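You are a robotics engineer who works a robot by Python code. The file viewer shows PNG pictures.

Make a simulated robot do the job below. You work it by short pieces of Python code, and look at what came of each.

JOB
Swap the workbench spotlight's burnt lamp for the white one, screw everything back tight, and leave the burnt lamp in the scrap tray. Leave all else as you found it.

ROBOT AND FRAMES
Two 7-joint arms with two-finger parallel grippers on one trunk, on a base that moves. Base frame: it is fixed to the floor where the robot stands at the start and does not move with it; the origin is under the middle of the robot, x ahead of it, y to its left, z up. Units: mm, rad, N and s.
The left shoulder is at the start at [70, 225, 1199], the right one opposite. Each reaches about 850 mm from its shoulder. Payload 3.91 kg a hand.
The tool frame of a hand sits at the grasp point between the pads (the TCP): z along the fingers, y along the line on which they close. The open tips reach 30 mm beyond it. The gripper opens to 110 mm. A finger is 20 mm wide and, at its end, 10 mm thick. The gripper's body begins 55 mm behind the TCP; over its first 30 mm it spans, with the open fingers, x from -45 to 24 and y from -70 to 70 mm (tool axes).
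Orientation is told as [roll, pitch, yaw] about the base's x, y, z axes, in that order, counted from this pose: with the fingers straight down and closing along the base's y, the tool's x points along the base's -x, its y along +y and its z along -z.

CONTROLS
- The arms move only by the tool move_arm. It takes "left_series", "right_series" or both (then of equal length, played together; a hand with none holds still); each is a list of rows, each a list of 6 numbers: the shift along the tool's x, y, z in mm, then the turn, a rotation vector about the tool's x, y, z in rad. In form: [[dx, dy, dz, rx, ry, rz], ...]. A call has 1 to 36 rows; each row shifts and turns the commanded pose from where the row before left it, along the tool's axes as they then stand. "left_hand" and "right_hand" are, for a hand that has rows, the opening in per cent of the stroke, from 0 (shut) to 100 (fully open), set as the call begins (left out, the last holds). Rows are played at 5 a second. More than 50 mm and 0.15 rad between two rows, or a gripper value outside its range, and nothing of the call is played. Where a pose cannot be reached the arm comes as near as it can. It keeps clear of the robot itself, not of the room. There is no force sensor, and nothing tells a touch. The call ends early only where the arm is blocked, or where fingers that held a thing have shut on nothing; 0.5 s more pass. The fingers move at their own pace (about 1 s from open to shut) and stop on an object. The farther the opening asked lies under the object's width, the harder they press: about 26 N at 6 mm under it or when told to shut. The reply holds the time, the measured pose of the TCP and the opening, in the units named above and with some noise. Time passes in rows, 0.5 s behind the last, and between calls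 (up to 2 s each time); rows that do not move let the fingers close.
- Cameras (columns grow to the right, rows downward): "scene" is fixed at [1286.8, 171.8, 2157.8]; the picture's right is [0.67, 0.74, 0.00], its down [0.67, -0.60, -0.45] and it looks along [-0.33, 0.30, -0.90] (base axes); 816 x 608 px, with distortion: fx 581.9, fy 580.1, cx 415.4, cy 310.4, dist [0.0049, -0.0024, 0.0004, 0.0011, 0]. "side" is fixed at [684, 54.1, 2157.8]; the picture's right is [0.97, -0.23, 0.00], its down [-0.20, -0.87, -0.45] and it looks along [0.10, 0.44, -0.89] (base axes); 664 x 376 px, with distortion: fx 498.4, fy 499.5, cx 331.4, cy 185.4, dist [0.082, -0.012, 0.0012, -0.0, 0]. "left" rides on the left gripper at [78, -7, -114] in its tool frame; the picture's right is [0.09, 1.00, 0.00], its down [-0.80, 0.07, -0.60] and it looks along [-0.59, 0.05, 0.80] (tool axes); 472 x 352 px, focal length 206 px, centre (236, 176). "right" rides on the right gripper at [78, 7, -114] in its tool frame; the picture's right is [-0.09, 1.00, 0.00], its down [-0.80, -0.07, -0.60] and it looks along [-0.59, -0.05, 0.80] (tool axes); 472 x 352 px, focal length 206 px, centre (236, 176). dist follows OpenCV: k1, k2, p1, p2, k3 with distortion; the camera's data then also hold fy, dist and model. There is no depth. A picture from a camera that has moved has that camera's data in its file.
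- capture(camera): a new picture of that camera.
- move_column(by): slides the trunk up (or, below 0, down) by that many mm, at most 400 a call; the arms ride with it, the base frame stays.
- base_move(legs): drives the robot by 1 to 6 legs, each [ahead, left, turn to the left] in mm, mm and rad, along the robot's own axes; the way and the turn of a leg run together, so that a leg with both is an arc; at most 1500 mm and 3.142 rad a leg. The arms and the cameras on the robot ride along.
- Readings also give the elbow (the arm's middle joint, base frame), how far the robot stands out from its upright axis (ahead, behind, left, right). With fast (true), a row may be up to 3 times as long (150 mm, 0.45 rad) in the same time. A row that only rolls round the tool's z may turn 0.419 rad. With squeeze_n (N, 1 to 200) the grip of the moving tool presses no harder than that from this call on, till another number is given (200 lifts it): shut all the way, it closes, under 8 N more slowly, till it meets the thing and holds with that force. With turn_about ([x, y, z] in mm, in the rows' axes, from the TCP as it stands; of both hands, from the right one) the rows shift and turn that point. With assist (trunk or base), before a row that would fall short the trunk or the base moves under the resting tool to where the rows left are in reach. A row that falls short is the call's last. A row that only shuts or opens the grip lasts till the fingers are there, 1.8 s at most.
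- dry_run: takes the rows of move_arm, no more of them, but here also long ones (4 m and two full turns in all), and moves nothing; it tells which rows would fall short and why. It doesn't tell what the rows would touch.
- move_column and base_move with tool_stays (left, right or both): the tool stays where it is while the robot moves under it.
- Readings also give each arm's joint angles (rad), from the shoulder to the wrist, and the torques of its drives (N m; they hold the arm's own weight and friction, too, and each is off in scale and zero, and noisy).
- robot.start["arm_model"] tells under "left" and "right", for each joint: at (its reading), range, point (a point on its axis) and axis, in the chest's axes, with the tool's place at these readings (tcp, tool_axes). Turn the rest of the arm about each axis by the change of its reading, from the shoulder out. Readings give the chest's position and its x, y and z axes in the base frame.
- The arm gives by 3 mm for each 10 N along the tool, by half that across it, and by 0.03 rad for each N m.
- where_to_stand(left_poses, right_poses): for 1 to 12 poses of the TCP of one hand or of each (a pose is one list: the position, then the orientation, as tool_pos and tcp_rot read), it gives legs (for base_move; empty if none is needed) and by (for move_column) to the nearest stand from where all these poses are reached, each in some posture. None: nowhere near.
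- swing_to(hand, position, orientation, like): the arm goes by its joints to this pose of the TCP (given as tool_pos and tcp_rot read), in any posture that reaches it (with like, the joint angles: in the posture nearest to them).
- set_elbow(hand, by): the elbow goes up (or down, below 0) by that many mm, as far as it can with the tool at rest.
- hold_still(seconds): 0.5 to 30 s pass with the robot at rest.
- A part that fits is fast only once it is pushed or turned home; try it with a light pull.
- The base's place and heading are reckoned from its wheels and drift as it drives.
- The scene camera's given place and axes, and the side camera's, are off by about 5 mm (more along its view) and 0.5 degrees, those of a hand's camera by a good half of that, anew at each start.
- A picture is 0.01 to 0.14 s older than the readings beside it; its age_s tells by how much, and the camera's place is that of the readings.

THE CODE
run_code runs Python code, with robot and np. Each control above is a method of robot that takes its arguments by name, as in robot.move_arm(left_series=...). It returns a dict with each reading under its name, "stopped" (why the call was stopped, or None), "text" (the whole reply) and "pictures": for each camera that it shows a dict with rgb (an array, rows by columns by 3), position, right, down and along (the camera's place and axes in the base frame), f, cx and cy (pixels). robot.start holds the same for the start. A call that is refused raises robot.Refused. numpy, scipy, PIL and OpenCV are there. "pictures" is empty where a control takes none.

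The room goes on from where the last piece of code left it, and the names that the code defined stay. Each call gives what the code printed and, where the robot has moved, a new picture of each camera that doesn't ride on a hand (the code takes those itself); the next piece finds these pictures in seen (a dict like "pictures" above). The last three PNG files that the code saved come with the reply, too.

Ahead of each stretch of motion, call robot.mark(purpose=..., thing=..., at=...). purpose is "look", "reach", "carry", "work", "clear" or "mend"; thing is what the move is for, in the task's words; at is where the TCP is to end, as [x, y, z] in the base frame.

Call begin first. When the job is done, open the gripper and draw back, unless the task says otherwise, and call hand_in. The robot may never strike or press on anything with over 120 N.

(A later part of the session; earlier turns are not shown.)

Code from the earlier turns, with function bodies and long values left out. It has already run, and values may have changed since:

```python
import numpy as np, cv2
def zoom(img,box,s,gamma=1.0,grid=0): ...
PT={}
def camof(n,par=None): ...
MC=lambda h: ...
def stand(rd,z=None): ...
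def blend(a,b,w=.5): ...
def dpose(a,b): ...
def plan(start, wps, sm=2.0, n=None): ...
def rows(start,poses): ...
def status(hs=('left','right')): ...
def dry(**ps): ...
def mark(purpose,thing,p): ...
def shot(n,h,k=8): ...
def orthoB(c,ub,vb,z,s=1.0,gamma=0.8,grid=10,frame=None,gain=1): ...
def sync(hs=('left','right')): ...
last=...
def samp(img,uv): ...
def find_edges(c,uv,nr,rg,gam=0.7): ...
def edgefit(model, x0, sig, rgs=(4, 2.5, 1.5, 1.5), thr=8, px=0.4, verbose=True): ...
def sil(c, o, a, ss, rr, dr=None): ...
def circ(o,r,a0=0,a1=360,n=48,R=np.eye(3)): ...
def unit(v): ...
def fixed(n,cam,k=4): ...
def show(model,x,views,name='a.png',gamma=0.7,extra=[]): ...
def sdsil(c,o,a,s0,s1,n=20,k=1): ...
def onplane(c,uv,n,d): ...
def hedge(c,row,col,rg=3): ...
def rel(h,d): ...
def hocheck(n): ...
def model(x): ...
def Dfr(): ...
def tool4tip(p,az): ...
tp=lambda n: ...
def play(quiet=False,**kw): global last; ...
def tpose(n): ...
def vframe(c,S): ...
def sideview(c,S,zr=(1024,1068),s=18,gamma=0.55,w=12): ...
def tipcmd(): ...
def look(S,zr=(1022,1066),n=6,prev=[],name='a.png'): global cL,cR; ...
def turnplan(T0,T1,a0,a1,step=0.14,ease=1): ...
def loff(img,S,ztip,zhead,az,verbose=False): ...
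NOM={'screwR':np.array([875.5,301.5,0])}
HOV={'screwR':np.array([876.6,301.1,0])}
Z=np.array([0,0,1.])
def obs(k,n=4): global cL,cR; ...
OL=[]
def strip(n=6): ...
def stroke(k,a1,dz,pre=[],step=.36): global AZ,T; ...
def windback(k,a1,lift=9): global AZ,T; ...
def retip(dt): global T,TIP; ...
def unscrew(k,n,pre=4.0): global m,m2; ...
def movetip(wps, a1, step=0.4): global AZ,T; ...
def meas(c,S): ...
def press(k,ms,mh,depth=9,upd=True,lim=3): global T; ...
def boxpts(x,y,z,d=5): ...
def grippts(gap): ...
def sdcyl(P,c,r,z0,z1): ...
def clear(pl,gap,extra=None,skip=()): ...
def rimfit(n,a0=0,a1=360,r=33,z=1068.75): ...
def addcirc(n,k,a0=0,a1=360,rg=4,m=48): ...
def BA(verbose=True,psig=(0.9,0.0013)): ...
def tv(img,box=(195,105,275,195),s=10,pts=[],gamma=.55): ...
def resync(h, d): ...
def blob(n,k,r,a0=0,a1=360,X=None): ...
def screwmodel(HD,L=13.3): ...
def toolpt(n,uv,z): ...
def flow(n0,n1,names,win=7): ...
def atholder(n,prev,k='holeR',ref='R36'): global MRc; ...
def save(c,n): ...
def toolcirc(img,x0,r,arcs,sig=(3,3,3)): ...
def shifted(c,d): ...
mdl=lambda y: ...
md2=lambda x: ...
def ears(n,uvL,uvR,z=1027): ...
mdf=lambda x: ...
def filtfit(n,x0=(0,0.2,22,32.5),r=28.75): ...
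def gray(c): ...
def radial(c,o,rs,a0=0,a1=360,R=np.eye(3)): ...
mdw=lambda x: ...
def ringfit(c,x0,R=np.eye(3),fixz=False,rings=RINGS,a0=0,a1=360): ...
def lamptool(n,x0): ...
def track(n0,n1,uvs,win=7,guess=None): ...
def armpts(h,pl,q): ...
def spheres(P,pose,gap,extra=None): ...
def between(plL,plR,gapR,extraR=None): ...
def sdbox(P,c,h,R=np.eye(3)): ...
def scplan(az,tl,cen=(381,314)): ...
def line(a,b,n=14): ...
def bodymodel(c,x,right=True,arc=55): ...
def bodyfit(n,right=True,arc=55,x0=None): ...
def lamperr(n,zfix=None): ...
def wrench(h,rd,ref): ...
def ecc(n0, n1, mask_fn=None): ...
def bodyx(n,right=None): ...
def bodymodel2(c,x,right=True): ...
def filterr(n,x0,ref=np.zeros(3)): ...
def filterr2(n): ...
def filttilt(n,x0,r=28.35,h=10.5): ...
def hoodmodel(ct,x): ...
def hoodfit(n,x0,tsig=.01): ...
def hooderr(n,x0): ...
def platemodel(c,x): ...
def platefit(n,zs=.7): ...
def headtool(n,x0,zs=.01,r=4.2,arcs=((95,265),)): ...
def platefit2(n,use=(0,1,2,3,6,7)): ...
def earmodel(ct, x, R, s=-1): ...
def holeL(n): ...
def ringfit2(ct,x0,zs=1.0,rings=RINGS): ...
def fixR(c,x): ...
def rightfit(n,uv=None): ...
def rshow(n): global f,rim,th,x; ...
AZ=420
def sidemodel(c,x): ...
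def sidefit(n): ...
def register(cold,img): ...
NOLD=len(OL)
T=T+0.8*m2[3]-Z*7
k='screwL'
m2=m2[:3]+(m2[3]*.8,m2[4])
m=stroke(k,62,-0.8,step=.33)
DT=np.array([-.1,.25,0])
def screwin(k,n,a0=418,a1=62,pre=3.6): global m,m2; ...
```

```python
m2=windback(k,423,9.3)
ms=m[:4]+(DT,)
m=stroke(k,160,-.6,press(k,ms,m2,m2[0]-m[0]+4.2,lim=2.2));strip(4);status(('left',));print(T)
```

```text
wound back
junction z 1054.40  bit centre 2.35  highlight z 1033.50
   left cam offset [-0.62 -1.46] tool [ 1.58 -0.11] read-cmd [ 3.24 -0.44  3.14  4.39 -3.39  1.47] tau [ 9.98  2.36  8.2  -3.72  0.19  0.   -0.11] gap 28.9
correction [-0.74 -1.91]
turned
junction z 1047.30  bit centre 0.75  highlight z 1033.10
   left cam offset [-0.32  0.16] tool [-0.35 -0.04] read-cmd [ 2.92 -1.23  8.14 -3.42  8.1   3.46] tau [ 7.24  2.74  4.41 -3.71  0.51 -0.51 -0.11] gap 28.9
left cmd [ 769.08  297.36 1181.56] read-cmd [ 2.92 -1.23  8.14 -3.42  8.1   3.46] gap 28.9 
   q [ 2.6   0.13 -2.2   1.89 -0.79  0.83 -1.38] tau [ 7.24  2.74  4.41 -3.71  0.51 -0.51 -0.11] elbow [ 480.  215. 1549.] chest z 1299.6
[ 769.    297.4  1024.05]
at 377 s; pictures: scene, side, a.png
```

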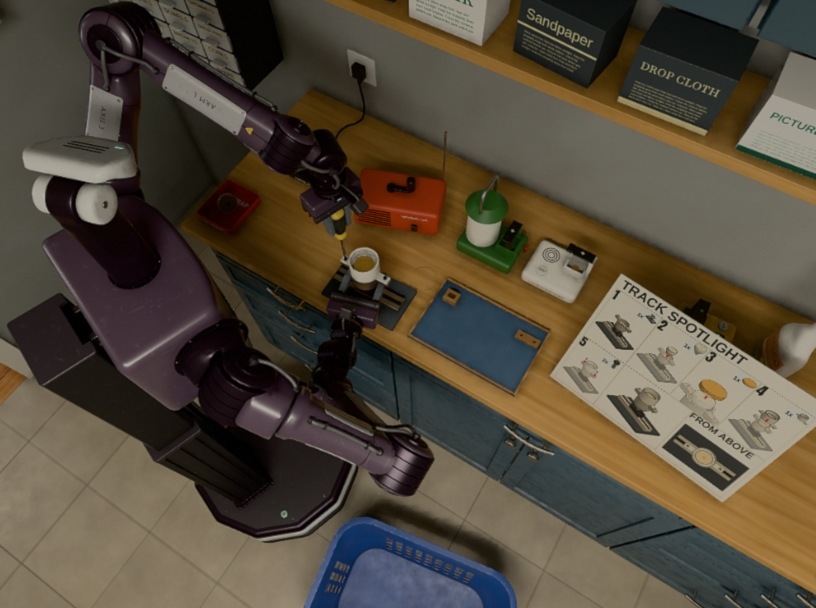

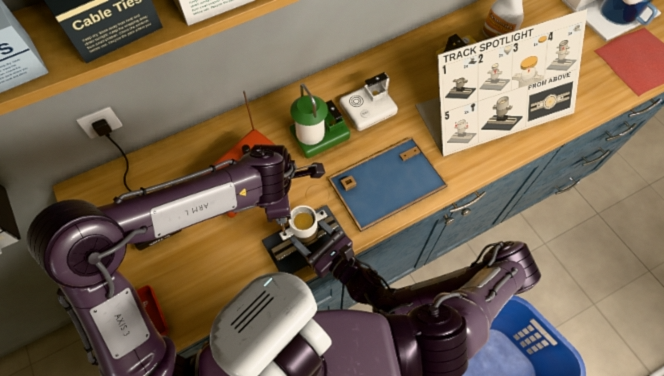

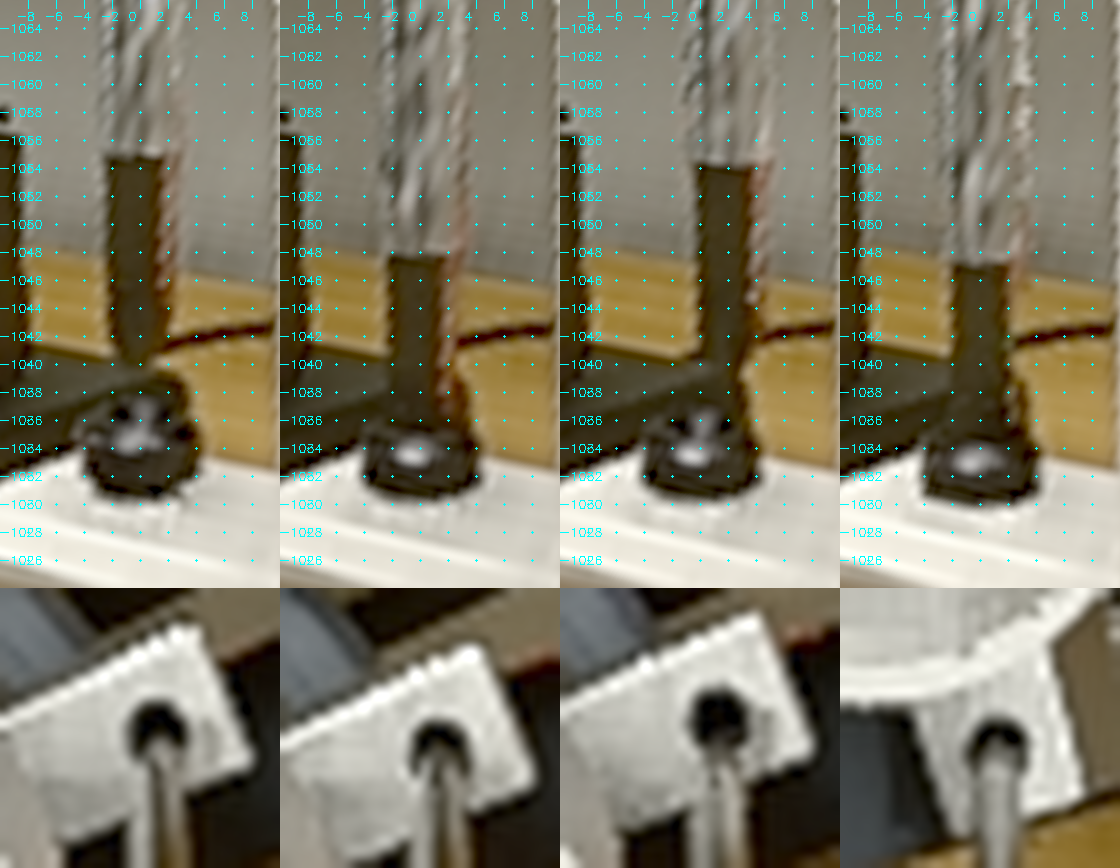

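```python
def snug(k,das,lim=0.45):
    global T,AZ,m
    for da in das:
        T1=T-Z*0.8*da/360
        play(left=turnplan(T,T1,AZ,AZ-da,0.14,0),quiet=True);T=T1;AZ-=da
        print('az',AZ);m=obs(k)
        if abs(last['left_joint torques'][6])>lim or last['stopped']: break
    strip()
snug(k,[35,22,20],0.3)
```

```text
az 125
junction z 1047.30  bit centre 0.15  highlight z 1032.90
   left cam offset [-0.23  0.37] tool [-0.44 -0.02] read-cmd [ 2.95 -0.87  8.12 -2.24  5.72  3.31] tau [ 7.11  1.91  3.9  -3.51  0.58 -0.88 -0.12] gap 28.9
az 103
junction z 1047.25  bit centre 0.15  highlight z 1032.75
   left cam offset [-0.12  0.41] tool [-0.43  0.02] read-cmd [ 2.36 -0.47  7.27 -8.2   6.26  7.24] tau [ 7.69  2.2   4.11 -3.83  0.62 -0.66 -0.12] gap 28.9
az 83
junction z 1047.05  bit centre -0.25  highlight z 1032.70
   left cam offset [0.09 0.29] tool [-0.29 -0.05] read-cmd [ 3.49 -0.28  7.11 -5.41  9.7   0.29] tau [ 7.48  2.54  3.65 -4.05  0.54 -0.76 -0.11] gap 28.9
at 380 s; pictures: scene, side, a.png
```

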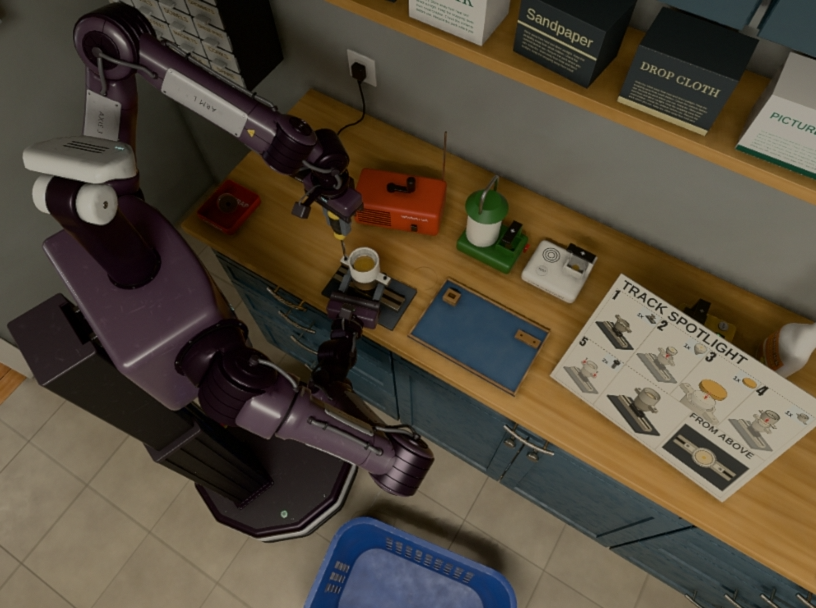

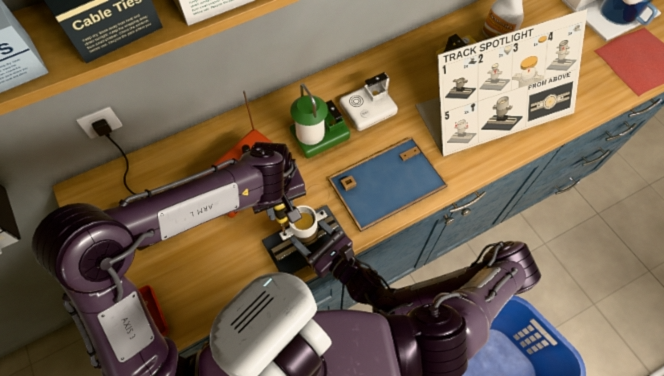

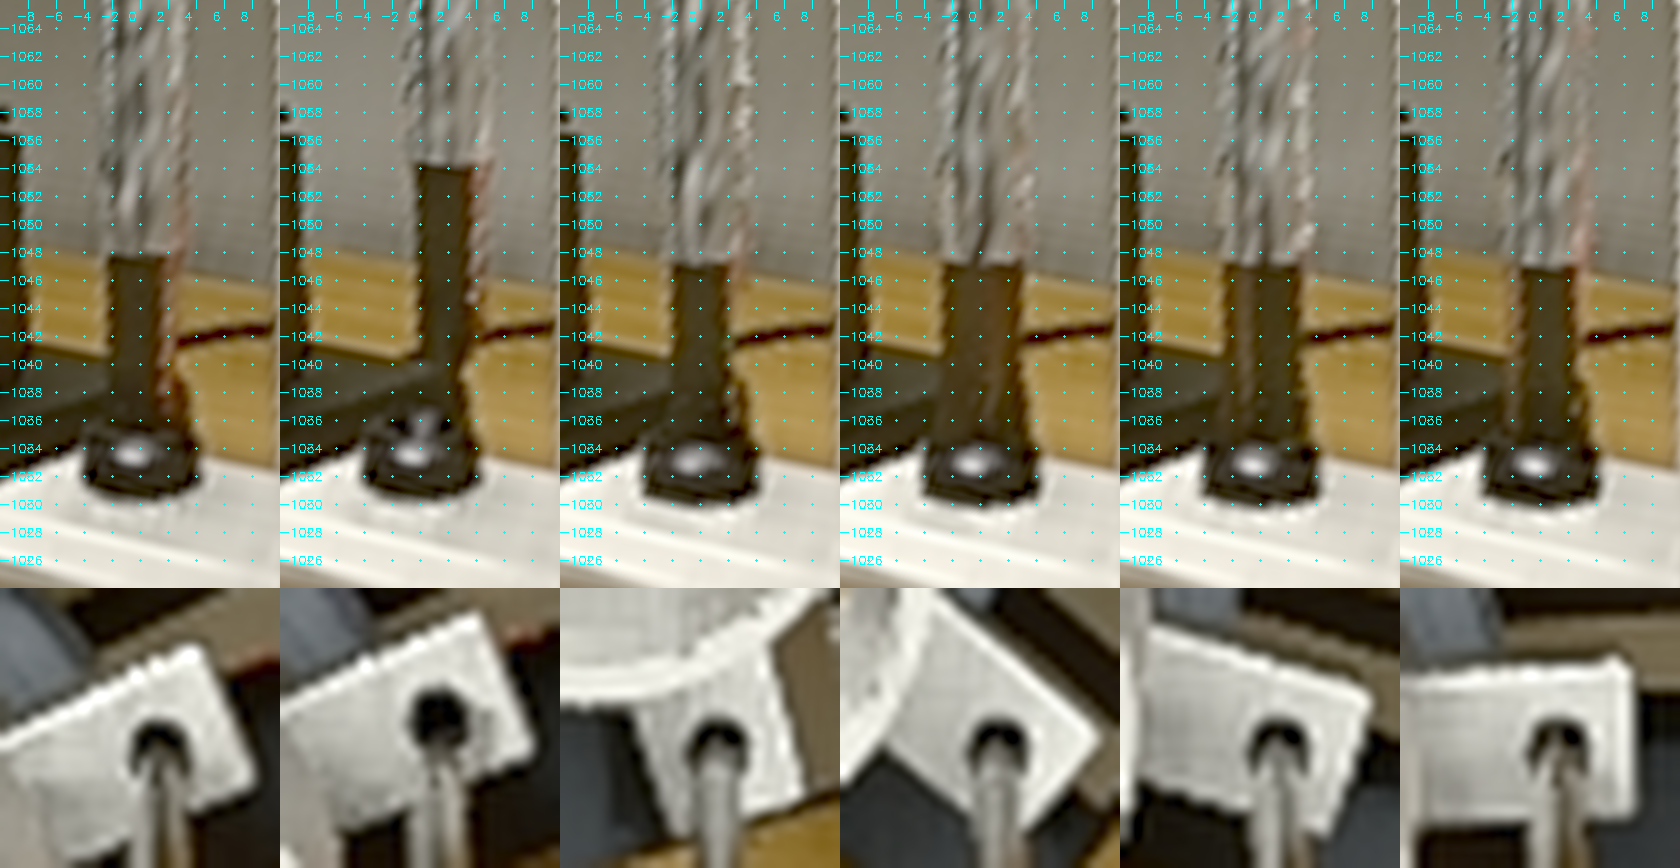

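```python
snug(k,[21],0.3);status(('left',))
```

```text
az 62
junction z 1047.10  bit centre 0.55  highlight z 1032.70
   left cam offset [-0.29  0.08] tool [0.07 0.3 ] read-cmd [ 2.38 -0.27  6.66 -6.74  1.27  2.94] tau [ 6.94  3.05  2.9  -3.76  0.37 -0.96 -0.11] gap 28.9
left cmd [ 768.95  297.33 1181.34] read-cmd [ 2.38 -0.27  6.66 -6.74  1.27  2.94] gap 28.9 
   q [ 2.69  0.06 -2.31  1.9  -0.59  0.89 -3.  ] tau [ 6.94  3.05  2.9  -3.76  0.37 -0.96 -0.11] elbow [ 494.  185. 1567.] chest z 1299.2
at 381 s; pictures: scene, side, a.png
```

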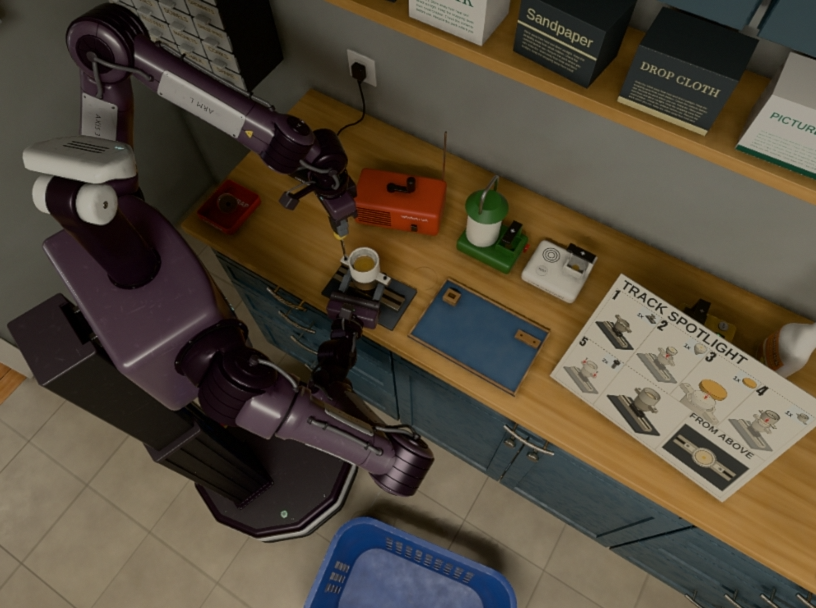

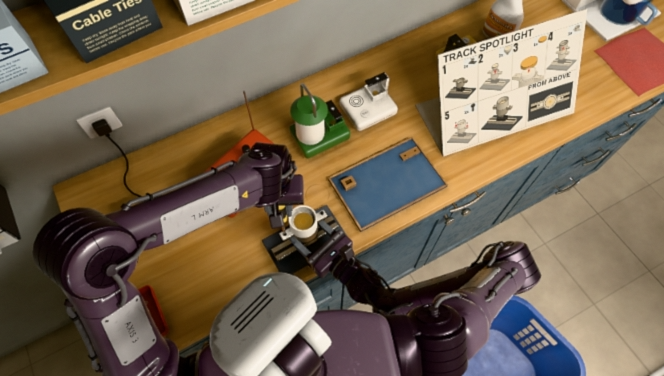

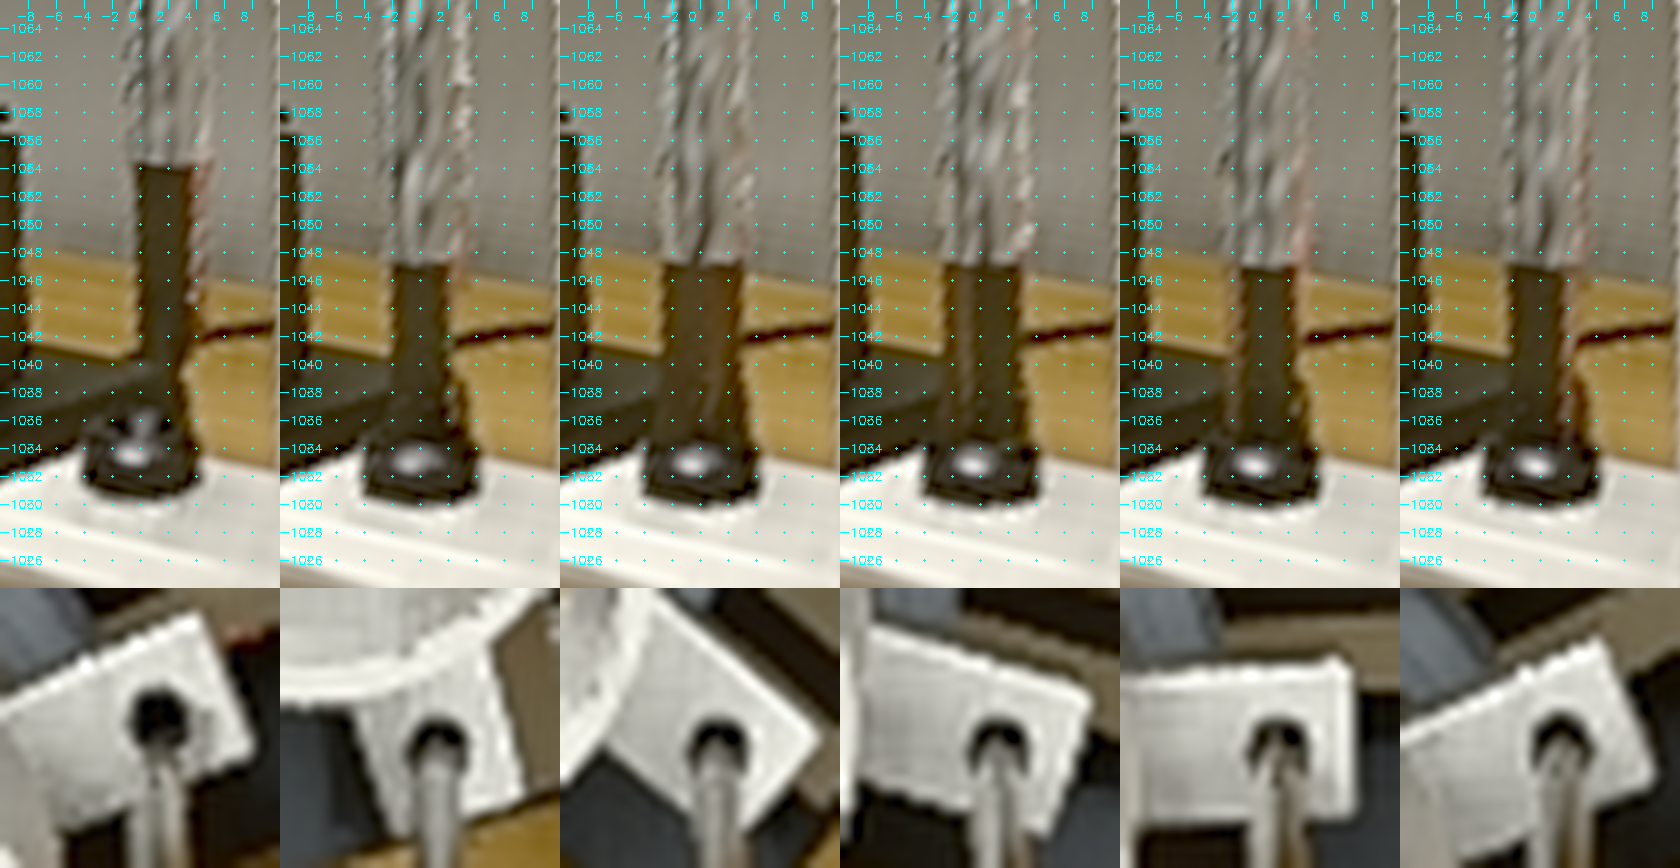

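```python
print(HOV[k]);H420={k:HOV[k].copy()}
m2=windback(k,243,10.8);strip(3)
```

```text
[768.63 296.36   0.  ]
wound back
junction z 1055.30  bit centre 1.25  highlight z 1032.65
   left cam offset [-0.42 -0.64] tool [-0.76 -0.08] read-cmd [ 3.03 -0.21  5.76  0.98  2.91 -1.92] tau [ 9.39  1.99  7.79 -3.86  0.13 -0.02 -0.12] gap 28.9
at 384 s; pictures: scene, side, a.png
```

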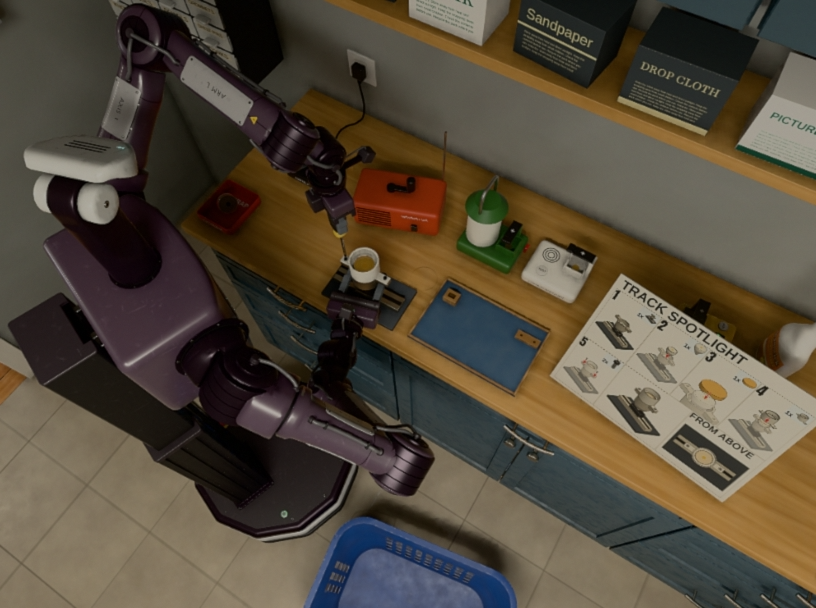

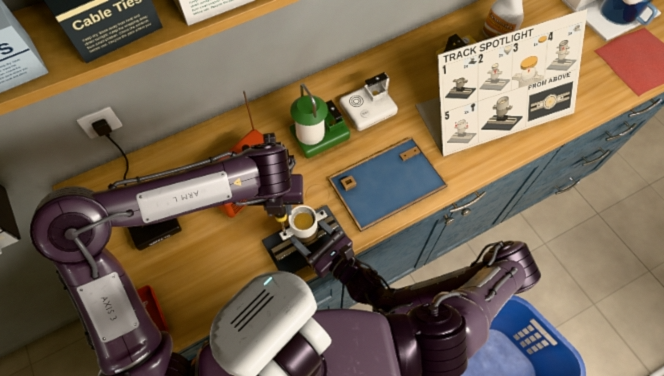

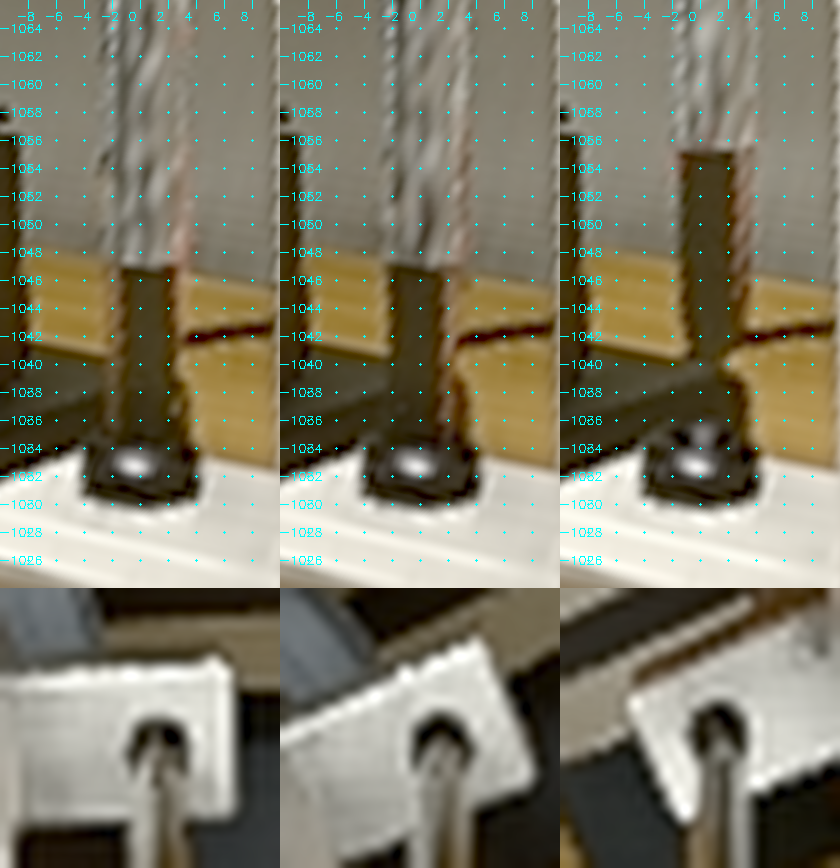

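```python
REF0=last
ms=(1047.05,0.35,1032.7,np.zeros(3),np.array([-.25,.1,0]))
play(left=press(k,ms,m2,m2[0]-ms[0]+4.3,upd=False,lim=2.2),quiet=True);m=obs(k);print(wrench('left',last,REF0))
if m[0]<1047.6:
    snug(k,[25],0.3);print(wrench('left',last,REF0))
else: strip()
```

```text
correction [-0.59 -0.53]
junction z 1047.10  bit centre 0.20  highlight z 1032.65
   left cam offset [0.28 0.16] tool [0.27 0.18] read-cmd [ 2.43 -0.16  9.11 -0.84 -0.65 -6.95] tau [ 6.37  1.19  4.69 -1.88  0.28 -0.28 -0.01] gap 28.9
[-0.17 -1.71 11.84  0.15  0.34 -0.1 ]
az 218
junction z 1047.10  bit centre 0.05  highlight z 1032.65
   left cam offset [ 0.21 -0.02] tool [0.16 0.15] read-cmd [ 2.57 -0.29  9.17  4.92  1.88  1.43] tau [ 7.7   1.12  5.2  -2.41  0.5  -0.2  -0.18] gap 28.9
[-0.82 -2.3   9.44  0.38  0.28  0.07]
at 386 s; pictures: scene, side, a.png
```

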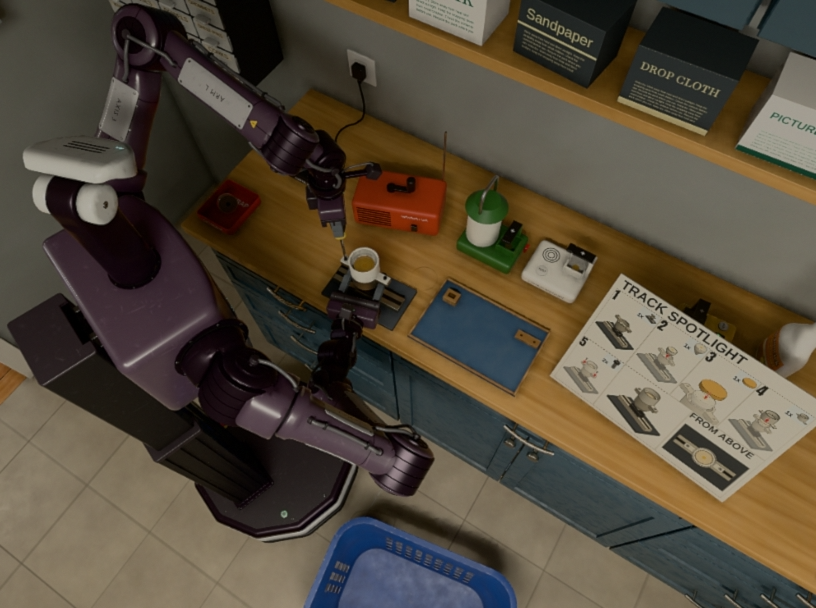

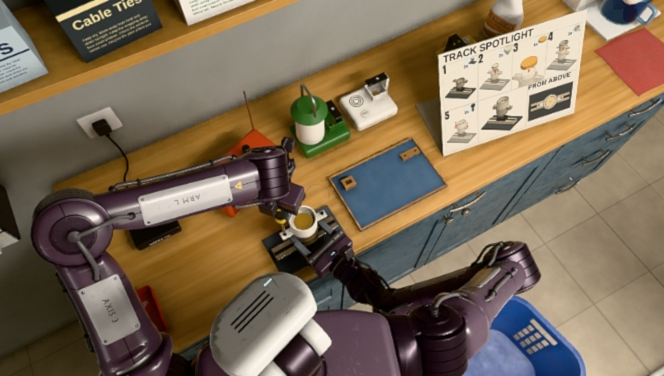

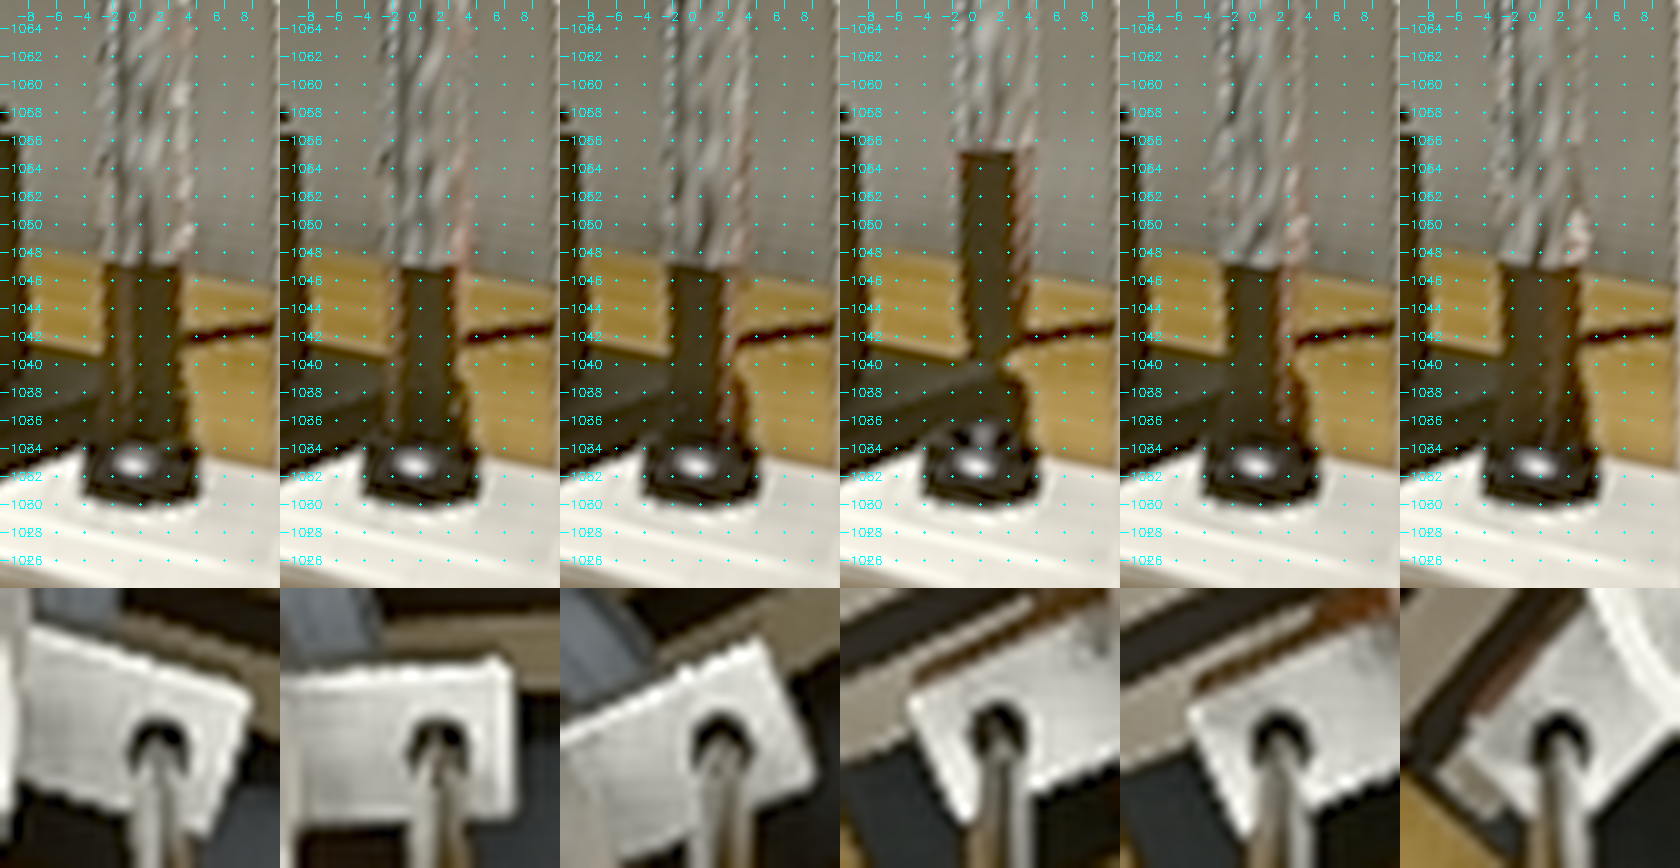

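```python
def snug(k,das,lim=0.45,dz=0.3):
    global T,AZ,m
    for da in das:
        T1=T-Z*dz
        play(left=turnplan(T,T1,AZ,AZ-da,0.14,0),quiet=True);T=T1;AZ-=da
        print('az',AZ);m=obs(k,8);print('   wrench',wrench('left',last,REF0))
        if abs(last['left_joint torques'][6])>lim or last['stopped'] or m[0]>1047.6: break
    strip()
snug(k,[22],0.3,1.2)
```

```text
az 196
junction z 1047.10  bit centre -0.05  highlight z 1032.65
   left cam offset [ 0.14 -0.09] tool [0.11 0.12] read-cmd [ 1.36  1.66 10.27 -1.17 -3.   11.34] tau [ 6.8   0.51  3.96 -1.86  0.6  -0.41 -0.38] gap 28.9
   wrench [-1.2  -4.34 13.66  0.58  0.32  0.28]
at 387 s; pictures: scene, side, a.png
```

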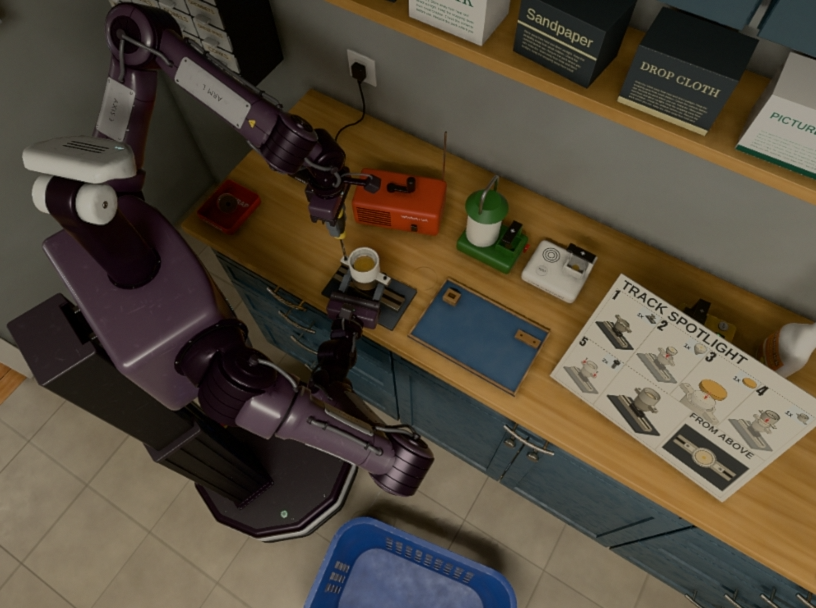

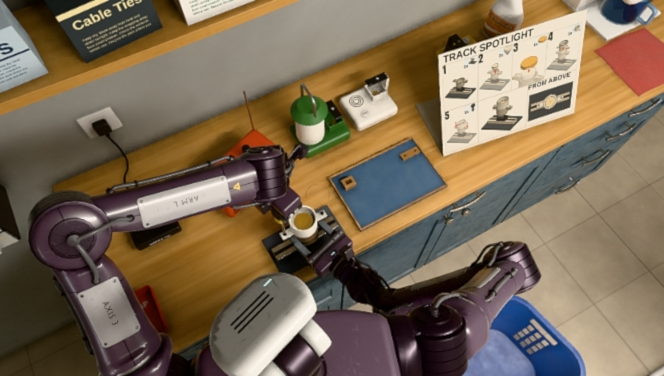

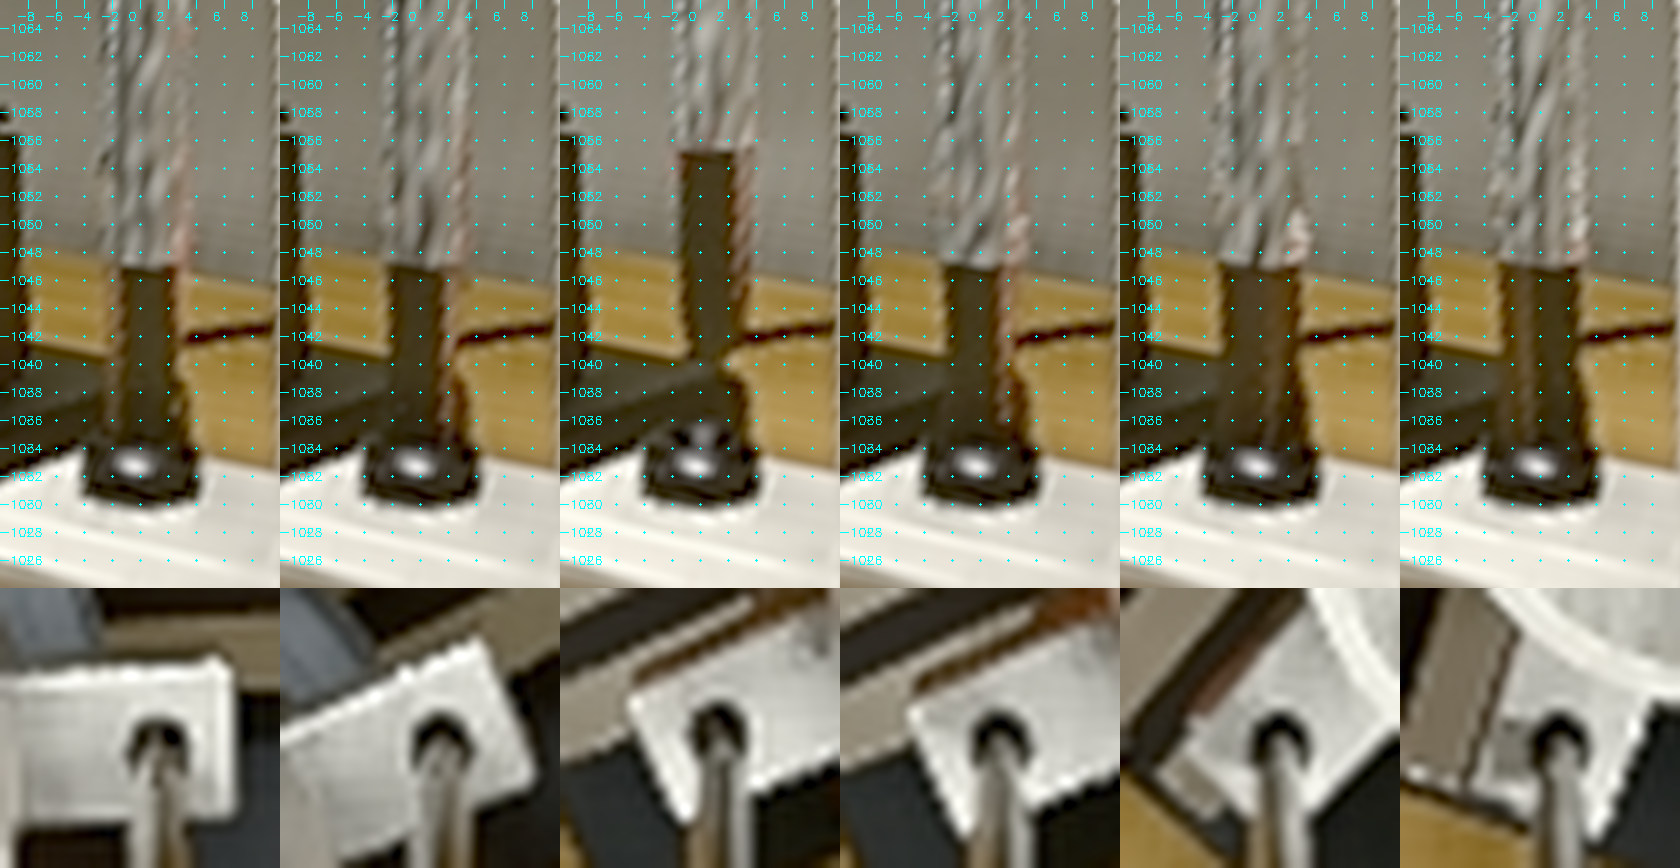

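```python
Lprev=OL[-1][1]
snug(k,[14],0.3,0.6)
save(np.hstack([zoom(o[1],(170,90,300,260),4,0.7) for o in OL[-3:]]),'b.png')
```

```text
az 182
junction z 1047.10  bit centre -0.20  highlight z 1032.65
   left cam offset [-0.14 -0.12] tool [-0.14  0.12] read-cmd [ 1.69  1.06 10.87  3.18 -3.42 13.74] tau [ 5.82  0.32  3.35 -1.63  0.74 -0.24 -0.5 ] gap 28.9
   wrench [-1.3  -5.66 15.84  1.03  0.36  0.4 ]
at 388 s; pictures: scene, side, a.png, b.png
```

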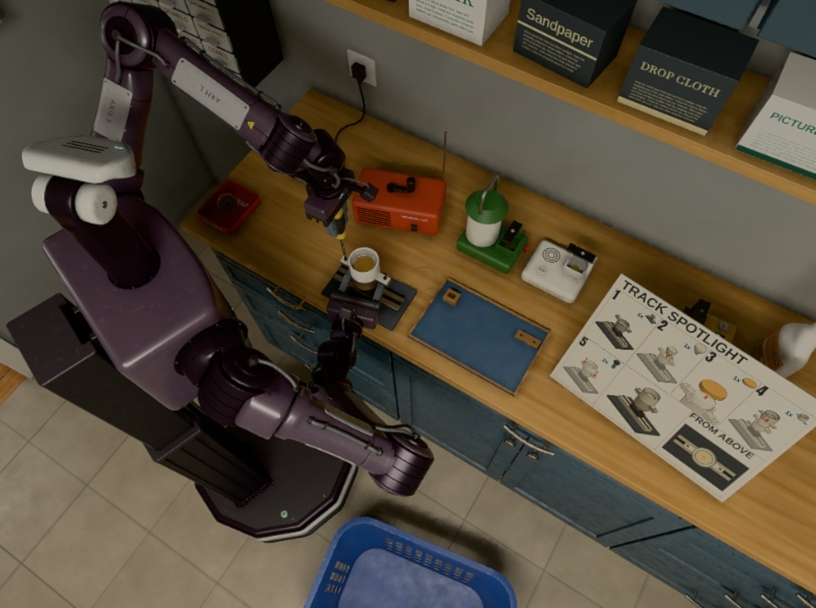

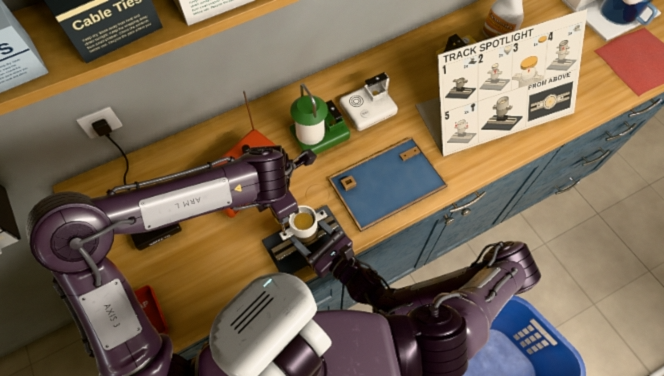

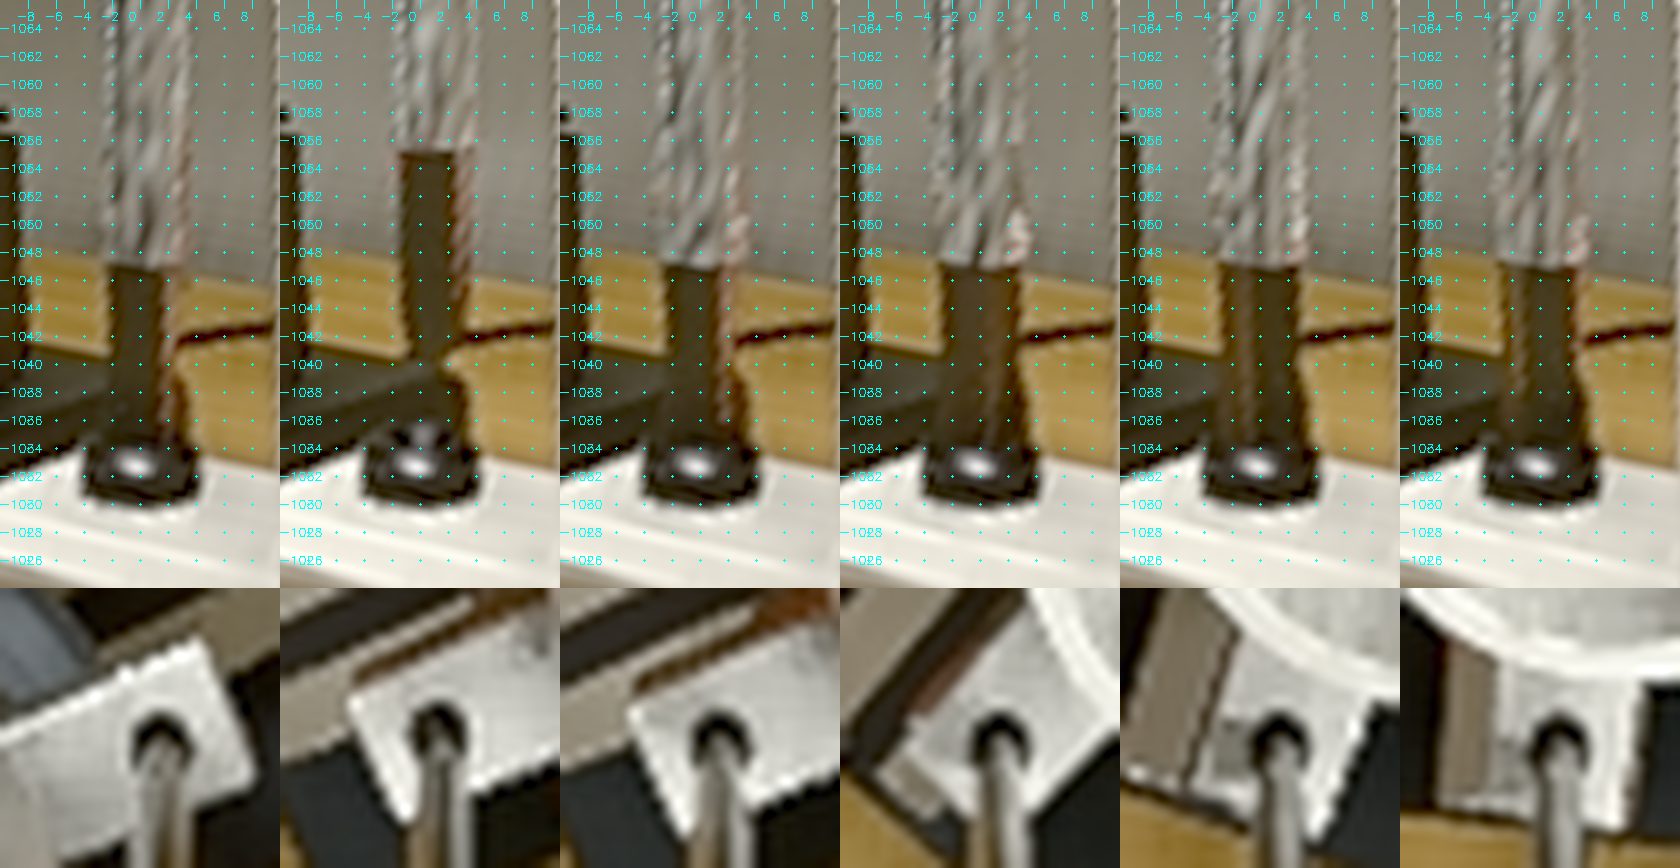

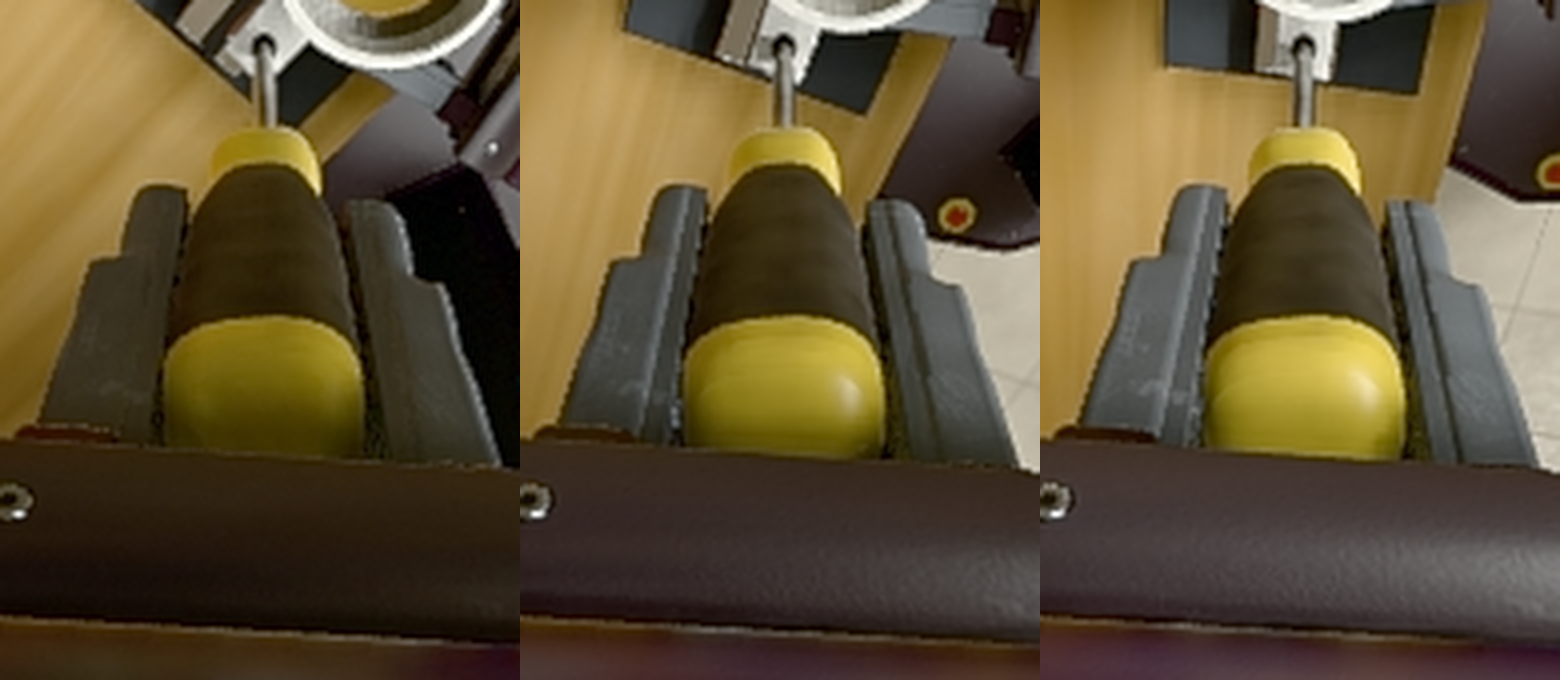

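```python
snug(k,[14],0.3,0.4)
save(np.hstack([zoom(o[1],(170,90,300,260),4,0.7) for o in OL[-3:]]),'b.png')
```

```text
az 168
junction z 1047.10  bit centre -0.60  highlight z 1032.65
   left cam offset [-0.66  0.19] tool [-0.68 -0.05] read-cmd [ 2.37 -0.89 11.07  5.61 -2.71 22.11] tau [ 5.91  0.27  3.34 -1.6   0.71 -0.09 -0.65] gap 28.9
   wrench [-0.72 -6.07 15.19  1.2   0.32  0.55]
at 388 s; pictures: scene, side, a.png, b.png
```

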